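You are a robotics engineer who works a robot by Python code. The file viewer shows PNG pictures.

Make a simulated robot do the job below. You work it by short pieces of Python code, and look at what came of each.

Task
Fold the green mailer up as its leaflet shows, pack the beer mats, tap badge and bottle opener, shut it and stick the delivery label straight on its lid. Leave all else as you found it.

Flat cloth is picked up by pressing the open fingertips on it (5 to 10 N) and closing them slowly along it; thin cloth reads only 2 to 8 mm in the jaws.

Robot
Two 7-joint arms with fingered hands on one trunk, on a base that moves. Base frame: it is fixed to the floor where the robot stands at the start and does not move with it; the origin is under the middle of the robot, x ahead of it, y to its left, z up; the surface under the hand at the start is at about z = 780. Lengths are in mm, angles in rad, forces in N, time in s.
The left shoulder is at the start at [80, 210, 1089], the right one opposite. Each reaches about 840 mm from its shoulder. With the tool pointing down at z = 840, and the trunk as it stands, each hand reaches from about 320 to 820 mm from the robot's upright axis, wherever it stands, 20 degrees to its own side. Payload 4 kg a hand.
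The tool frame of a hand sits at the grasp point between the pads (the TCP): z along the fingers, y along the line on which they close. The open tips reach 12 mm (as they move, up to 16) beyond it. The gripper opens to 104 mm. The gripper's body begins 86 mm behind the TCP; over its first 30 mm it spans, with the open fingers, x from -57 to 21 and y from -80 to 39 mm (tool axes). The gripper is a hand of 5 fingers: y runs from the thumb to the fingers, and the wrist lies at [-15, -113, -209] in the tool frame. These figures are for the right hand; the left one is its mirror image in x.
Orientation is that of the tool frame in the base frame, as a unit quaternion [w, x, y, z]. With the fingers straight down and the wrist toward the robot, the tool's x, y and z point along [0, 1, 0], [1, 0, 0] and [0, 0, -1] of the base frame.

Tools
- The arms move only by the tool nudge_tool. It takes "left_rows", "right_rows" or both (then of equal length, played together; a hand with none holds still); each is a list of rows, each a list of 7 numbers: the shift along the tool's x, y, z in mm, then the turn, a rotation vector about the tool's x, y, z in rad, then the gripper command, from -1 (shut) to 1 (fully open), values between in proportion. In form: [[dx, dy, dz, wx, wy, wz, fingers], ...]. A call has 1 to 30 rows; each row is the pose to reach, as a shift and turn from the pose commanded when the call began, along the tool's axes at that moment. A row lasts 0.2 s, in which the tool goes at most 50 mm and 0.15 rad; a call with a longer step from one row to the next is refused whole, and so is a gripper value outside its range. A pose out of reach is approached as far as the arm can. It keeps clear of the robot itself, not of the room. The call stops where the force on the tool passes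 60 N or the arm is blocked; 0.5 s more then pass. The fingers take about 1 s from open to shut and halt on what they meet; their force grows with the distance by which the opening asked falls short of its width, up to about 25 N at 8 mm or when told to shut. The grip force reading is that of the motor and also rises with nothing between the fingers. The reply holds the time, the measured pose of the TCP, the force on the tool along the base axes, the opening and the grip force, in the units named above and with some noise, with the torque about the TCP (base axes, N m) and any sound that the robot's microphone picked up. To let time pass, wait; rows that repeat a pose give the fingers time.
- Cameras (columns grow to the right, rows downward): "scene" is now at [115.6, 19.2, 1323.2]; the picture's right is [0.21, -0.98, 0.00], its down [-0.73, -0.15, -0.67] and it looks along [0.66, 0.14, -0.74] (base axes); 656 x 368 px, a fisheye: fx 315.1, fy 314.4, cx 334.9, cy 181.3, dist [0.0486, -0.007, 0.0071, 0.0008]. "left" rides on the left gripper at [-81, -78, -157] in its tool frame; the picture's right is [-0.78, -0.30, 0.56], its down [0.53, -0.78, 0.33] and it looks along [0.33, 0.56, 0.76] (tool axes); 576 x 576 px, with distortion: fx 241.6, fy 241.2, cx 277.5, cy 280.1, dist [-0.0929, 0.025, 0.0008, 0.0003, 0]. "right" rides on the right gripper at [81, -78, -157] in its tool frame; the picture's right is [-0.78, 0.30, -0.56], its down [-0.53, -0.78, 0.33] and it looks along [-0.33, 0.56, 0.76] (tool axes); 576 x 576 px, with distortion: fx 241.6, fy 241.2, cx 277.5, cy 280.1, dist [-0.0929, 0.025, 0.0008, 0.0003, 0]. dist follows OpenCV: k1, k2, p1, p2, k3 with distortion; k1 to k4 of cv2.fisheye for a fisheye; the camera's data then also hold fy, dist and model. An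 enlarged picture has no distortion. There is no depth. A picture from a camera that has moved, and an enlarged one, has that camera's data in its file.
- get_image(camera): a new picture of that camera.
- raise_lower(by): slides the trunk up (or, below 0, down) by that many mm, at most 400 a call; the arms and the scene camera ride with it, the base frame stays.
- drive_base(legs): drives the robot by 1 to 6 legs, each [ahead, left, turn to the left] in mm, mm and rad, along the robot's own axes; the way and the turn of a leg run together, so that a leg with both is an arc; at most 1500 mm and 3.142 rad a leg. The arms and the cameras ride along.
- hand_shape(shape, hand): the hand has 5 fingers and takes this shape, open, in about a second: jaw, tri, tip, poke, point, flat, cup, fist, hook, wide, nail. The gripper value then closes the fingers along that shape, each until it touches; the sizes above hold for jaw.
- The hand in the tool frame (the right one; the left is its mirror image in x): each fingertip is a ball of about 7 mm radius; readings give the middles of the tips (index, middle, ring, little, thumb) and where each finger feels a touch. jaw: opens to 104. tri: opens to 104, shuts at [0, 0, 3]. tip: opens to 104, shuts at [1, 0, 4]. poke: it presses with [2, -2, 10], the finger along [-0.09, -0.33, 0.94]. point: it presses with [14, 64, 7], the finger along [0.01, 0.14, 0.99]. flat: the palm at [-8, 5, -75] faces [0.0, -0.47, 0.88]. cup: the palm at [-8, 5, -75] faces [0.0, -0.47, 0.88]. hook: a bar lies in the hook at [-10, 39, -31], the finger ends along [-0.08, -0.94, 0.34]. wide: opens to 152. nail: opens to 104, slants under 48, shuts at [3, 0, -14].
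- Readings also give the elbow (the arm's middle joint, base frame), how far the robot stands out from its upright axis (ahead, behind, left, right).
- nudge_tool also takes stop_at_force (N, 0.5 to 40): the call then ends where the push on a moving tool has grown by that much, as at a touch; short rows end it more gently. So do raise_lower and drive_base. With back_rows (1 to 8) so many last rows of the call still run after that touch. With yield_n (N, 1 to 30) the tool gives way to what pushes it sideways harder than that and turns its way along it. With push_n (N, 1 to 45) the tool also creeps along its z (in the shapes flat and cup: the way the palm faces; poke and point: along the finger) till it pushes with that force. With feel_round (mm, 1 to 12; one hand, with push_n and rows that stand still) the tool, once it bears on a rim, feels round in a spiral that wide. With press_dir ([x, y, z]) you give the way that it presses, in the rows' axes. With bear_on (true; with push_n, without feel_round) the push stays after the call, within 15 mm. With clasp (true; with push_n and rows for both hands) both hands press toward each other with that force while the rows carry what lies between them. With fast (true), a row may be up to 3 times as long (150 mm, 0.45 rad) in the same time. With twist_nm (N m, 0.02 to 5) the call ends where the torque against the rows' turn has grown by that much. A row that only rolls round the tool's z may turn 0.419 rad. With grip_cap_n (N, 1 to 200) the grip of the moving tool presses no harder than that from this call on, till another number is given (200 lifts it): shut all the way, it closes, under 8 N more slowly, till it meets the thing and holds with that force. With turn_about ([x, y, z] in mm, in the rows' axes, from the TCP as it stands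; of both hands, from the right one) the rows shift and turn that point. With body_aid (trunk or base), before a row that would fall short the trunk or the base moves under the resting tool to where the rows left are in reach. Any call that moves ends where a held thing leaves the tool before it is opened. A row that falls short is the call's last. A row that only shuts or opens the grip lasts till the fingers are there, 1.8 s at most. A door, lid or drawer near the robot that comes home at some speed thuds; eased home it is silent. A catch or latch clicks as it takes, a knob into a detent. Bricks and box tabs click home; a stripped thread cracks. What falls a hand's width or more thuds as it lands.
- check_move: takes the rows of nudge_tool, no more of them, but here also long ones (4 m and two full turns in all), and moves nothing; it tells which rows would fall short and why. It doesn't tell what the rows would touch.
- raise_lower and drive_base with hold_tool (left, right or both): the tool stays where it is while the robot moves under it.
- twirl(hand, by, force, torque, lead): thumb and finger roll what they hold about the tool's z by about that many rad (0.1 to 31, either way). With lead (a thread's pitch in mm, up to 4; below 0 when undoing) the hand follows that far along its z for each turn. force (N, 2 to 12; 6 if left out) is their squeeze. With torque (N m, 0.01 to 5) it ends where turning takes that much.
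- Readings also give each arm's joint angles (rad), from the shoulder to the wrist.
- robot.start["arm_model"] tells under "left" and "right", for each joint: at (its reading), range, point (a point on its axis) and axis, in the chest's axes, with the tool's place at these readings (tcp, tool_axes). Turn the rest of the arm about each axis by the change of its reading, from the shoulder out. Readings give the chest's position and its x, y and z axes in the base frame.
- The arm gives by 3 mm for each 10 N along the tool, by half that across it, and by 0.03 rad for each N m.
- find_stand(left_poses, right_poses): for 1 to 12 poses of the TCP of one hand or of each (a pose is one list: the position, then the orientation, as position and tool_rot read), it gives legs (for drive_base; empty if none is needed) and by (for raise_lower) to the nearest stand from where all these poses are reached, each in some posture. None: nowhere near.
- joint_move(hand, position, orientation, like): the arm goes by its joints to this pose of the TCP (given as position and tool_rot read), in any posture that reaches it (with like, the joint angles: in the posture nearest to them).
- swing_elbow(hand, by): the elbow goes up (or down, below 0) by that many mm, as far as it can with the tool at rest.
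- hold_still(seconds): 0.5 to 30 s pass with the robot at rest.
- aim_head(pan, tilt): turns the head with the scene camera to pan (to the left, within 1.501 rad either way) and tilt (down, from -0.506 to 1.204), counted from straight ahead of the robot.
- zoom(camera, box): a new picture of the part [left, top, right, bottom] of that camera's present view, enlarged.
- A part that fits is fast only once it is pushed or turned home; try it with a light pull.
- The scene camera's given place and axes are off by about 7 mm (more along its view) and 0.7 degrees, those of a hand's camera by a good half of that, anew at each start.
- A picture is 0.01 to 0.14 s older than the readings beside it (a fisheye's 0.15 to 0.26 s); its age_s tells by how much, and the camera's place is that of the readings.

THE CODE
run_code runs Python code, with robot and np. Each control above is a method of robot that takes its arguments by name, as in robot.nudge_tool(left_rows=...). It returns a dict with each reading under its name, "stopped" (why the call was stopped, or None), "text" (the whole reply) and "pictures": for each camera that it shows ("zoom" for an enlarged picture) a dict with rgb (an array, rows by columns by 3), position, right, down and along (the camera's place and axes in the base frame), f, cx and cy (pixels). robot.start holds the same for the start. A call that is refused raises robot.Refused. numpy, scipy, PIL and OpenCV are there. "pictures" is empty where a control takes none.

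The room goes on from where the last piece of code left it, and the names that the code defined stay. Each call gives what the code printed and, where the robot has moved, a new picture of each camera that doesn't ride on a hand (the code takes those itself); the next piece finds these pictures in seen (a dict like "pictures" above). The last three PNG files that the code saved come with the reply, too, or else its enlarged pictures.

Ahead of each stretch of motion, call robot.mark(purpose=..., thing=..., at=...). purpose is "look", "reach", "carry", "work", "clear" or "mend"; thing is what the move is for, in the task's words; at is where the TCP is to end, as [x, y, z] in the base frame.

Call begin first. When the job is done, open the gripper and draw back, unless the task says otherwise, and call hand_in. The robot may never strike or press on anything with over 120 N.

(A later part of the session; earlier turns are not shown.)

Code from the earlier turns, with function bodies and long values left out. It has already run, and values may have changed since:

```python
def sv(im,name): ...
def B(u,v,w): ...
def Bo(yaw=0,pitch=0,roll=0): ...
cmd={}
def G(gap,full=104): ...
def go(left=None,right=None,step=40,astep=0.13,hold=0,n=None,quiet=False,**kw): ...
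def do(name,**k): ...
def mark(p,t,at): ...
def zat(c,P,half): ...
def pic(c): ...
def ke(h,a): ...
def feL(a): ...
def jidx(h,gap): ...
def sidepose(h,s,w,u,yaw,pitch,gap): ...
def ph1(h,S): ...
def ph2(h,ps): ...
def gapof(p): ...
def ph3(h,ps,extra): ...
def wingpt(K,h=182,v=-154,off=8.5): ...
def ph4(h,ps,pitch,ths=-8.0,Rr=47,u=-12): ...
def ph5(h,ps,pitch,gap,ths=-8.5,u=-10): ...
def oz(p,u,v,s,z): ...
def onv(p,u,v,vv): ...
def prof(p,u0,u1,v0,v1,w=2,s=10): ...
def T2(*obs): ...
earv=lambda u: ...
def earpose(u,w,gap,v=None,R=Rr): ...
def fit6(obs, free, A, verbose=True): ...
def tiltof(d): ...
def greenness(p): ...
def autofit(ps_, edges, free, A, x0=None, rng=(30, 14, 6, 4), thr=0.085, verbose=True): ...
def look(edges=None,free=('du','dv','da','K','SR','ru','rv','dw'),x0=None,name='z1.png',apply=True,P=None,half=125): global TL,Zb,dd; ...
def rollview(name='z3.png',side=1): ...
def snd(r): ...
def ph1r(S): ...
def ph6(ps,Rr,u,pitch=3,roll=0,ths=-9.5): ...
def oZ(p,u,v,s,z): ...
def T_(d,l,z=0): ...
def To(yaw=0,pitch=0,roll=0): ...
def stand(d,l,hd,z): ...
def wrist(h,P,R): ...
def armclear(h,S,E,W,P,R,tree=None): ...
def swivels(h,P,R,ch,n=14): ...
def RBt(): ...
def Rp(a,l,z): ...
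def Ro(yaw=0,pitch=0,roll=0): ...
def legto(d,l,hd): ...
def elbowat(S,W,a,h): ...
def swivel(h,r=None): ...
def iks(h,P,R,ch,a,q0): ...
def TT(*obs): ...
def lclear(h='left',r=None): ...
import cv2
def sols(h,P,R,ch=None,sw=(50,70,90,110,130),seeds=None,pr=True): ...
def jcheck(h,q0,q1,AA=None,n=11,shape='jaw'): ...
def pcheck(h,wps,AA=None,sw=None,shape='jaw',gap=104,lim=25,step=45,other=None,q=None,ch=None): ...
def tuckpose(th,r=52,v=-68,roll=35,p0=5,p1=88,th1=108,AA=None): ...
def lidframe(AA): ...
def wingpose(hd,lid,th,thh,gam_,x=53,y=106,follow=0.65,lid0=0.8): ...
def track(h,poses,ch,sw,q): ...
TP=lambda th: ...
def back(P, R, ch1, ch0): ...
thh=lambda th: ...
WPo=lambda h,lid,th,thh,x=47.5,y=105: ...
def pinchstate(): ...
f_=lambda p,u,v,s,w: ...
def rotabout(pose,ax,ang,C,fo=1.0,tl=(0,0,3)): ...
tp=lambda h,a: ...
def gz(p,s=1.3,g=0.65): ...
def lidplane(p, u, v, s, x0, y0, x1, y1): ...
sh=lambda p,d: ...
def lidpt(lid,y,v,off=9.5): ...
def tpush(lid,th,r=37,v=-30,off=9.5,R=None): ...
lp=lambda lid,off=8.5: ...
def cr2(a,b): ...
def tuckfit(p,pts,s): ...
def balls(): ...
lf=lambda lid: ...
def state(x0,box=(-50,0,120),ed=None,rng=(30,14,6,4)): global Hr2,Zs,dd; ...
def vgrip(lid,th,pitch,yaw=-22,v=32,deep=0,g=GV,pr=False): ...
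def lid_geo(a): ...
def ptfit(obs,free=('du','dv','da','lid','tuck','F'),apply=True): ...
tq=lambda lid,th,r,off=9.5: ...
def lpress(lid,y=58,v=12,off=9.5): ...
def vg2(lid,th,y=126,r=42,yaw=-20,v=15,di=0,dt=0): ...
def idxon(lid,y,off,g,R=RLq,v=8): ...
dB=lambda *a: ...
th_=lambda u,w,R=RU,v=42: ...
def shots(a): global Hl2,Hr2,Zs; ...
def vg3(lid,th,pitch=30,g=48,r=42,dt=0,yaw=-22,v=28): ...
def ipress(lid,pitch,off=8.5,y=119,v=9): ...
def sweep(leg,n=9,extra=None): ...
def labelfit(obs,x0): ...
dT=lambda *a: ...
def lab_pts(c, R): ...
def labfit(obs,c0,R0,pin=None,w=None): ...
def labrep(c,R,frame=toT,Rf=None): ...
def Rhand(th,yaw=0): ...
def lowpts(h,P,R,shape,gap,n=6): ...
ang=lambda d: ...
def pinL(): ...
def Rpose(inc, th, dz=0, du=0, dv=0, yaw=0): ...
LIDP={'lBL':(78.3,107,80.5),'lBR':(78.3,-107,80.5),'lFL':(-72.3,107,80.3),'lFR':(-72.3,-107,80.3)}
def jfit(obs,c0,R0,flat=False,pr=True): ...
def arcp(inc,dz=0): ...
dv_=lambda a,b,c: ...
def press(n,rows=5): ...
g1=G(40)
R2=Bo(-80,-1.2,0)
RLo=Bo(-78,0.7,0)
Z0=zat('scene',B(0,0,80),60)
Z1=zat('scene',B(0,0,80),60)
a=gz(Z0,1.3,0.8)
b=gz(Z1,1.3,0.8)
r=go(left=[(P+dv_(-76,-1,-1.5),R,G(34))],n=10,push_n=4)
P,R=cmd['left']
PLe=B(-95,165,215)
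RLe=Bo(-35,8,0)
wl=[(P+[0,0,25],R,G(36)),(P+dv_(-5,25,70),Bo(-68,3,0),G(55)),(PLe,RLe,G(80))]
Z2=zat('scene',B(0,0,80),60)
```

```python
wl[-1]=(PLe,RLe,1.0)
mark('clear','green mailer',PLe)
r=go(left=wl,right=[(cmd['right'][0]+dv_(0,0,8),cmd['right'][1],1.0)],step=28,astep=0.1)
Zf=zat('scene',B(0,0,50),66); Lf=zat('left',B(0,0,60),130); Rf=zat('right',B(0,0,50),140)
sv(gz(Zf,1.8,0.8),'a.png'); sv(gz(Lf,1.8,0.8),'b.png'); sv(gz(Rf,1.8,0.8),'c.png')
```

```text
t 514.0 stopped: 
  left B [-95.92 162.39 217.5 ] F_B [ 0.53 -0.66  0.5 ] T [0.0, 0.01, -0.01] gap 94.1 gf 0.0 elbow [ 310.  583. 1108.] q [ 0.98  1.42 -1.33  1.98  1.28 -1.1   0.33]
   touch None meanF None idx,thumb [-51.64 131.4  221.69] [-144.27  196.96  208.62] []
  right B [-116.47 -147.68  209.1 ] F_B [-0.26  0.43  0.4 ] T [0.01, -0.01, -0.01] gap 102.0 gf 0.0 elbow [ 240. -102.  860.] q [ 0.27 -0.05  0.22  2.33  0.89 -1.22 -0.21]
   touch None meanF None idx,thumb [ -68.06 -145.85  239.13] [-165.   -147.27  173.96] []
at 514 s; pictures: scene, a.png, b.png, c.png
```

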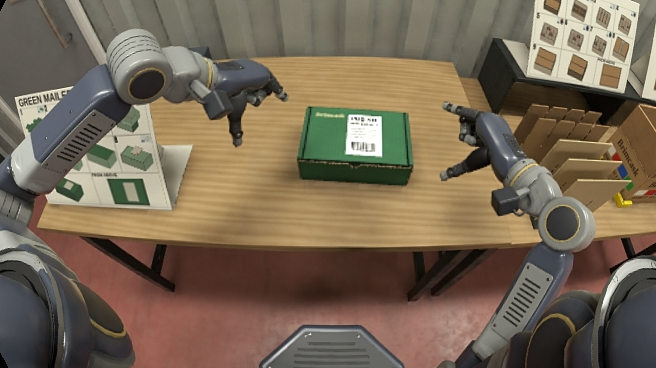

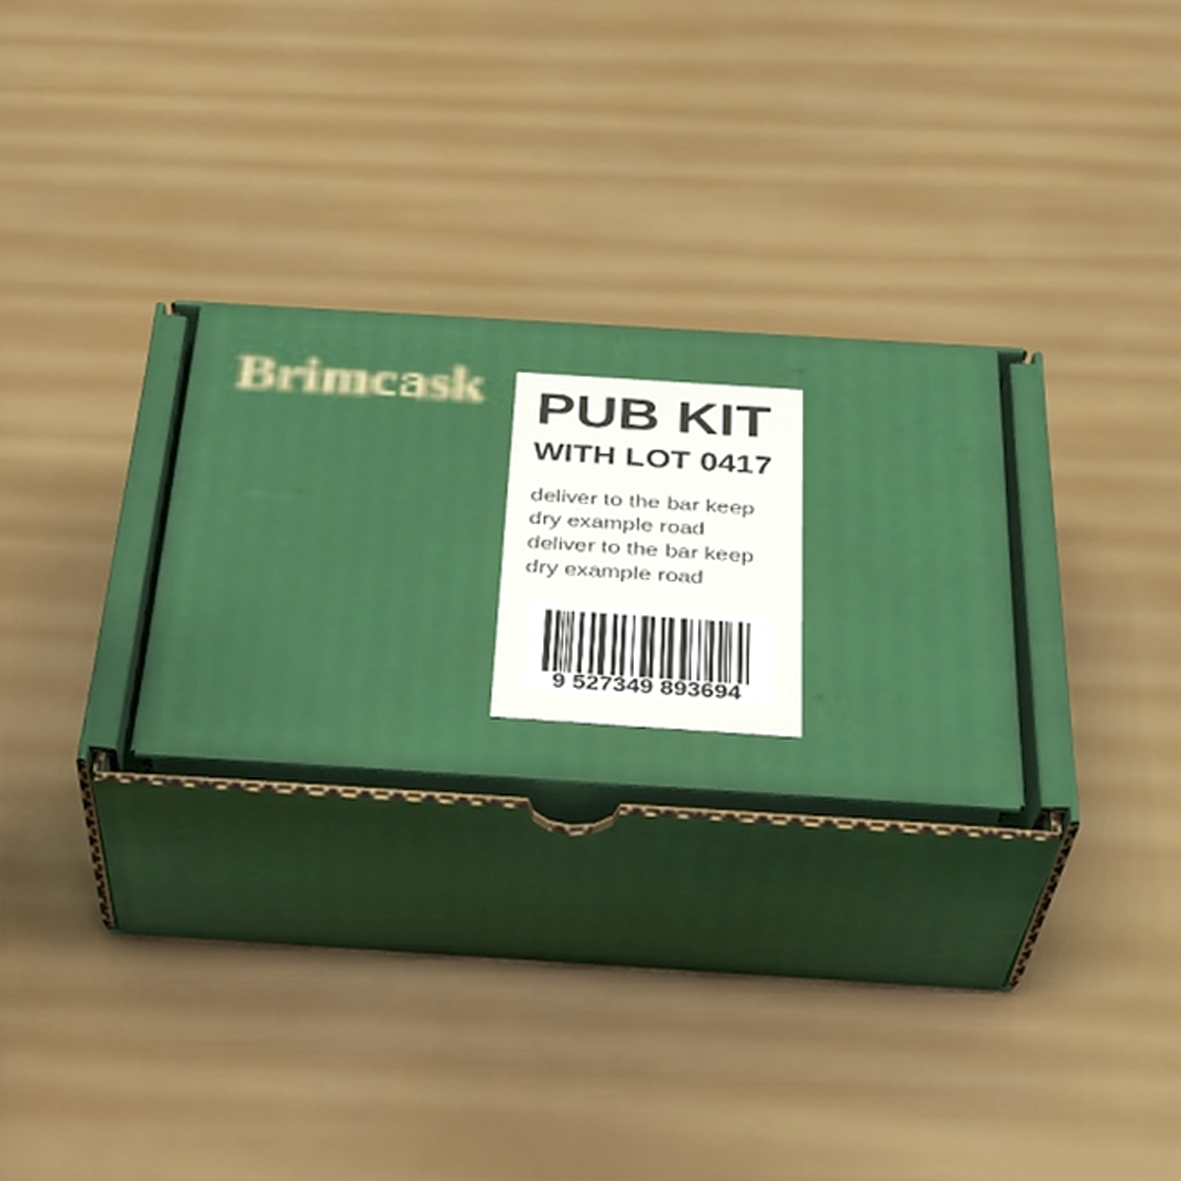

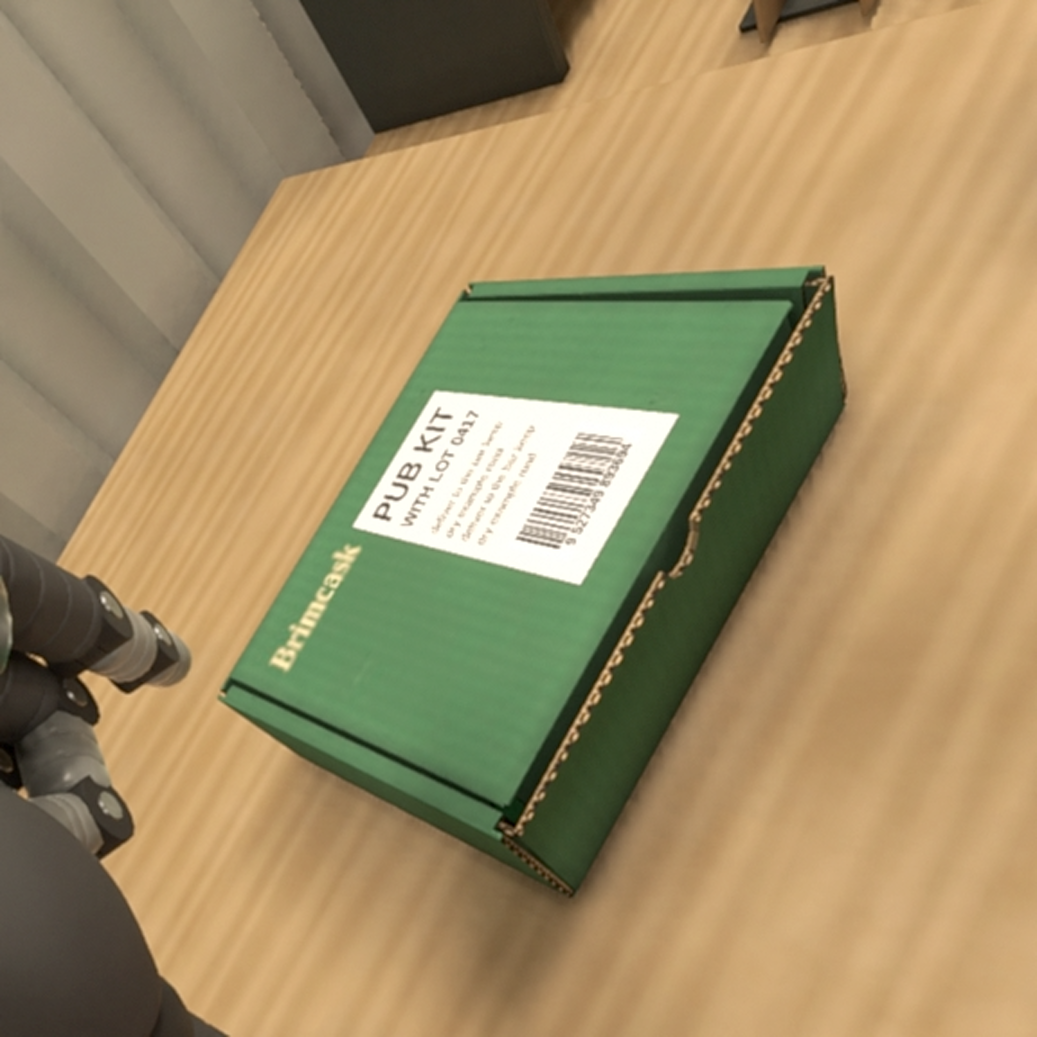

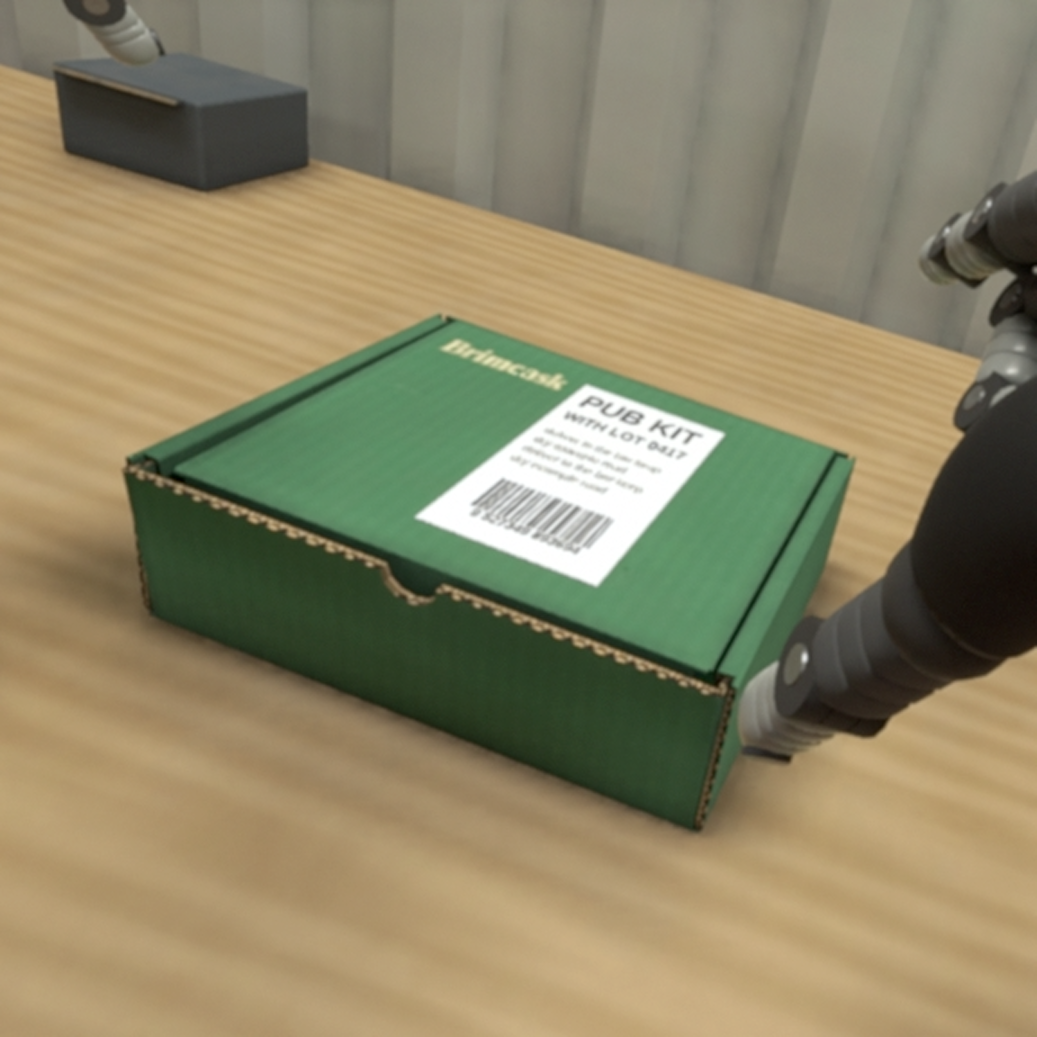

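```python
r=do('hold_still',seconds=3); snd(r)
Zg=zat('scene',B(0,0,50),66)
d=np.abs(cv2.GaussianBlur(np.asarray(Zg['rgb']).astype(np.float32),(0,0),1.5)-cv2.GaussianBlur(np.asarray(Zf['rgb']).astype(np.float32),(0,0),1.5)).max(2); print('diff',d.mean().round(1),d.max().round(1))
pts={'FL':(517,372),'FR':(804,390),'NL':(490,717),'NR':(803,737),'lBL':(200,303),'lBR':(997,348),'lFL':(134,751),'lFR':(1025,807)}
src=np.float32([pts[k] for k in('lBL','lBR','lFR','lFL')]); dst=np.float32([LIDP[k][:2] for k in('lBL','lBR','lFR','lFL')])
Hm=cv2.getPerspectiveTransform(src,dst); Lp={k:cv2.perspectiveTransform(np.float32([[pts[k]]]),Hm)[0,0] for k in('FL','FR','NL','NR')}
print({k:v.round(1).tolist() for k,v in Lp.items()},[round(float(a),1) for a in (ang(Lp['FL']-Lp['NL']),ang(Lp['FR']-Lp['NR']),ang(Lp['FL']-Lp['FR'])-90,ang(Lp['NL']-Lp['NR'])-90)])
ps=pic('scene'); p0=robot.start['pictures']['scene']
sv(np.vstack([gz(p0,1.7,0.9),gz(ps,1.7,0.9)]),'a.png'); sv(gz(Zg,1.3,0.8),'b.png')
```

```text
diff 1.0 31.2
{'FL': [59.599998474121094, 20.399999618530273], 'FR': [59.0, -55.5], 'NL': [-55.400001525878906, 21.700000762939453], 'NR': [-55.5, -54.29999923706055]} [-0.6, -0.6, -0.4, -0.1]
at 519 s; pictures: scene, a.png, b.png
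```

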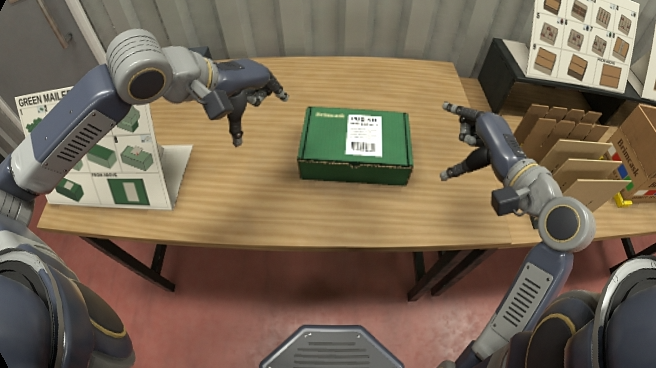

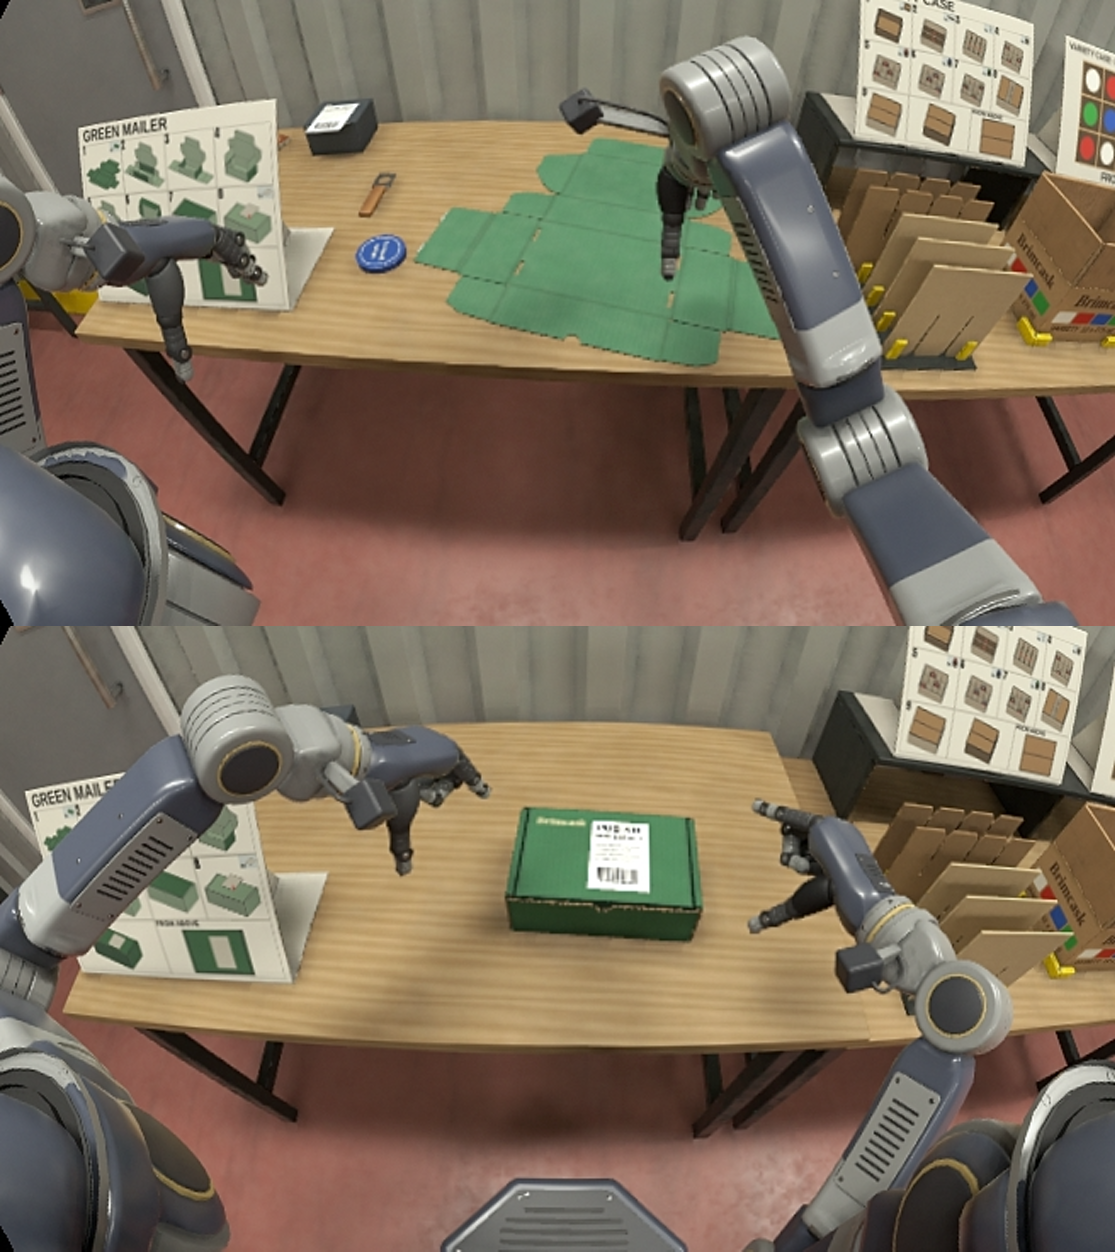

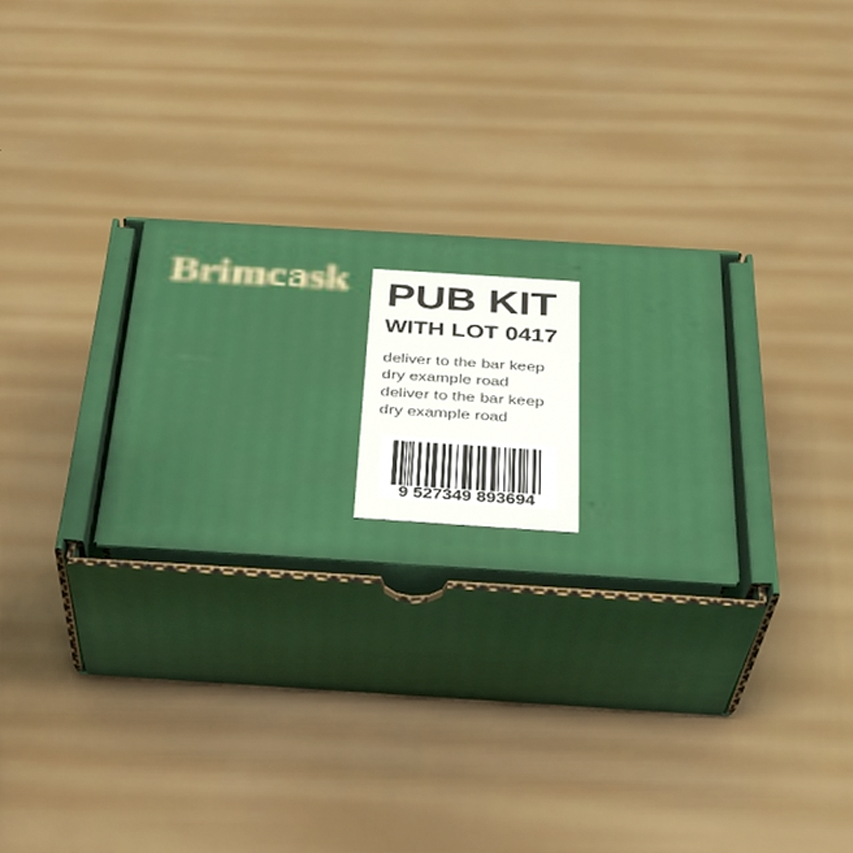

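Request:
hand_in()

```text
Handed in.
```

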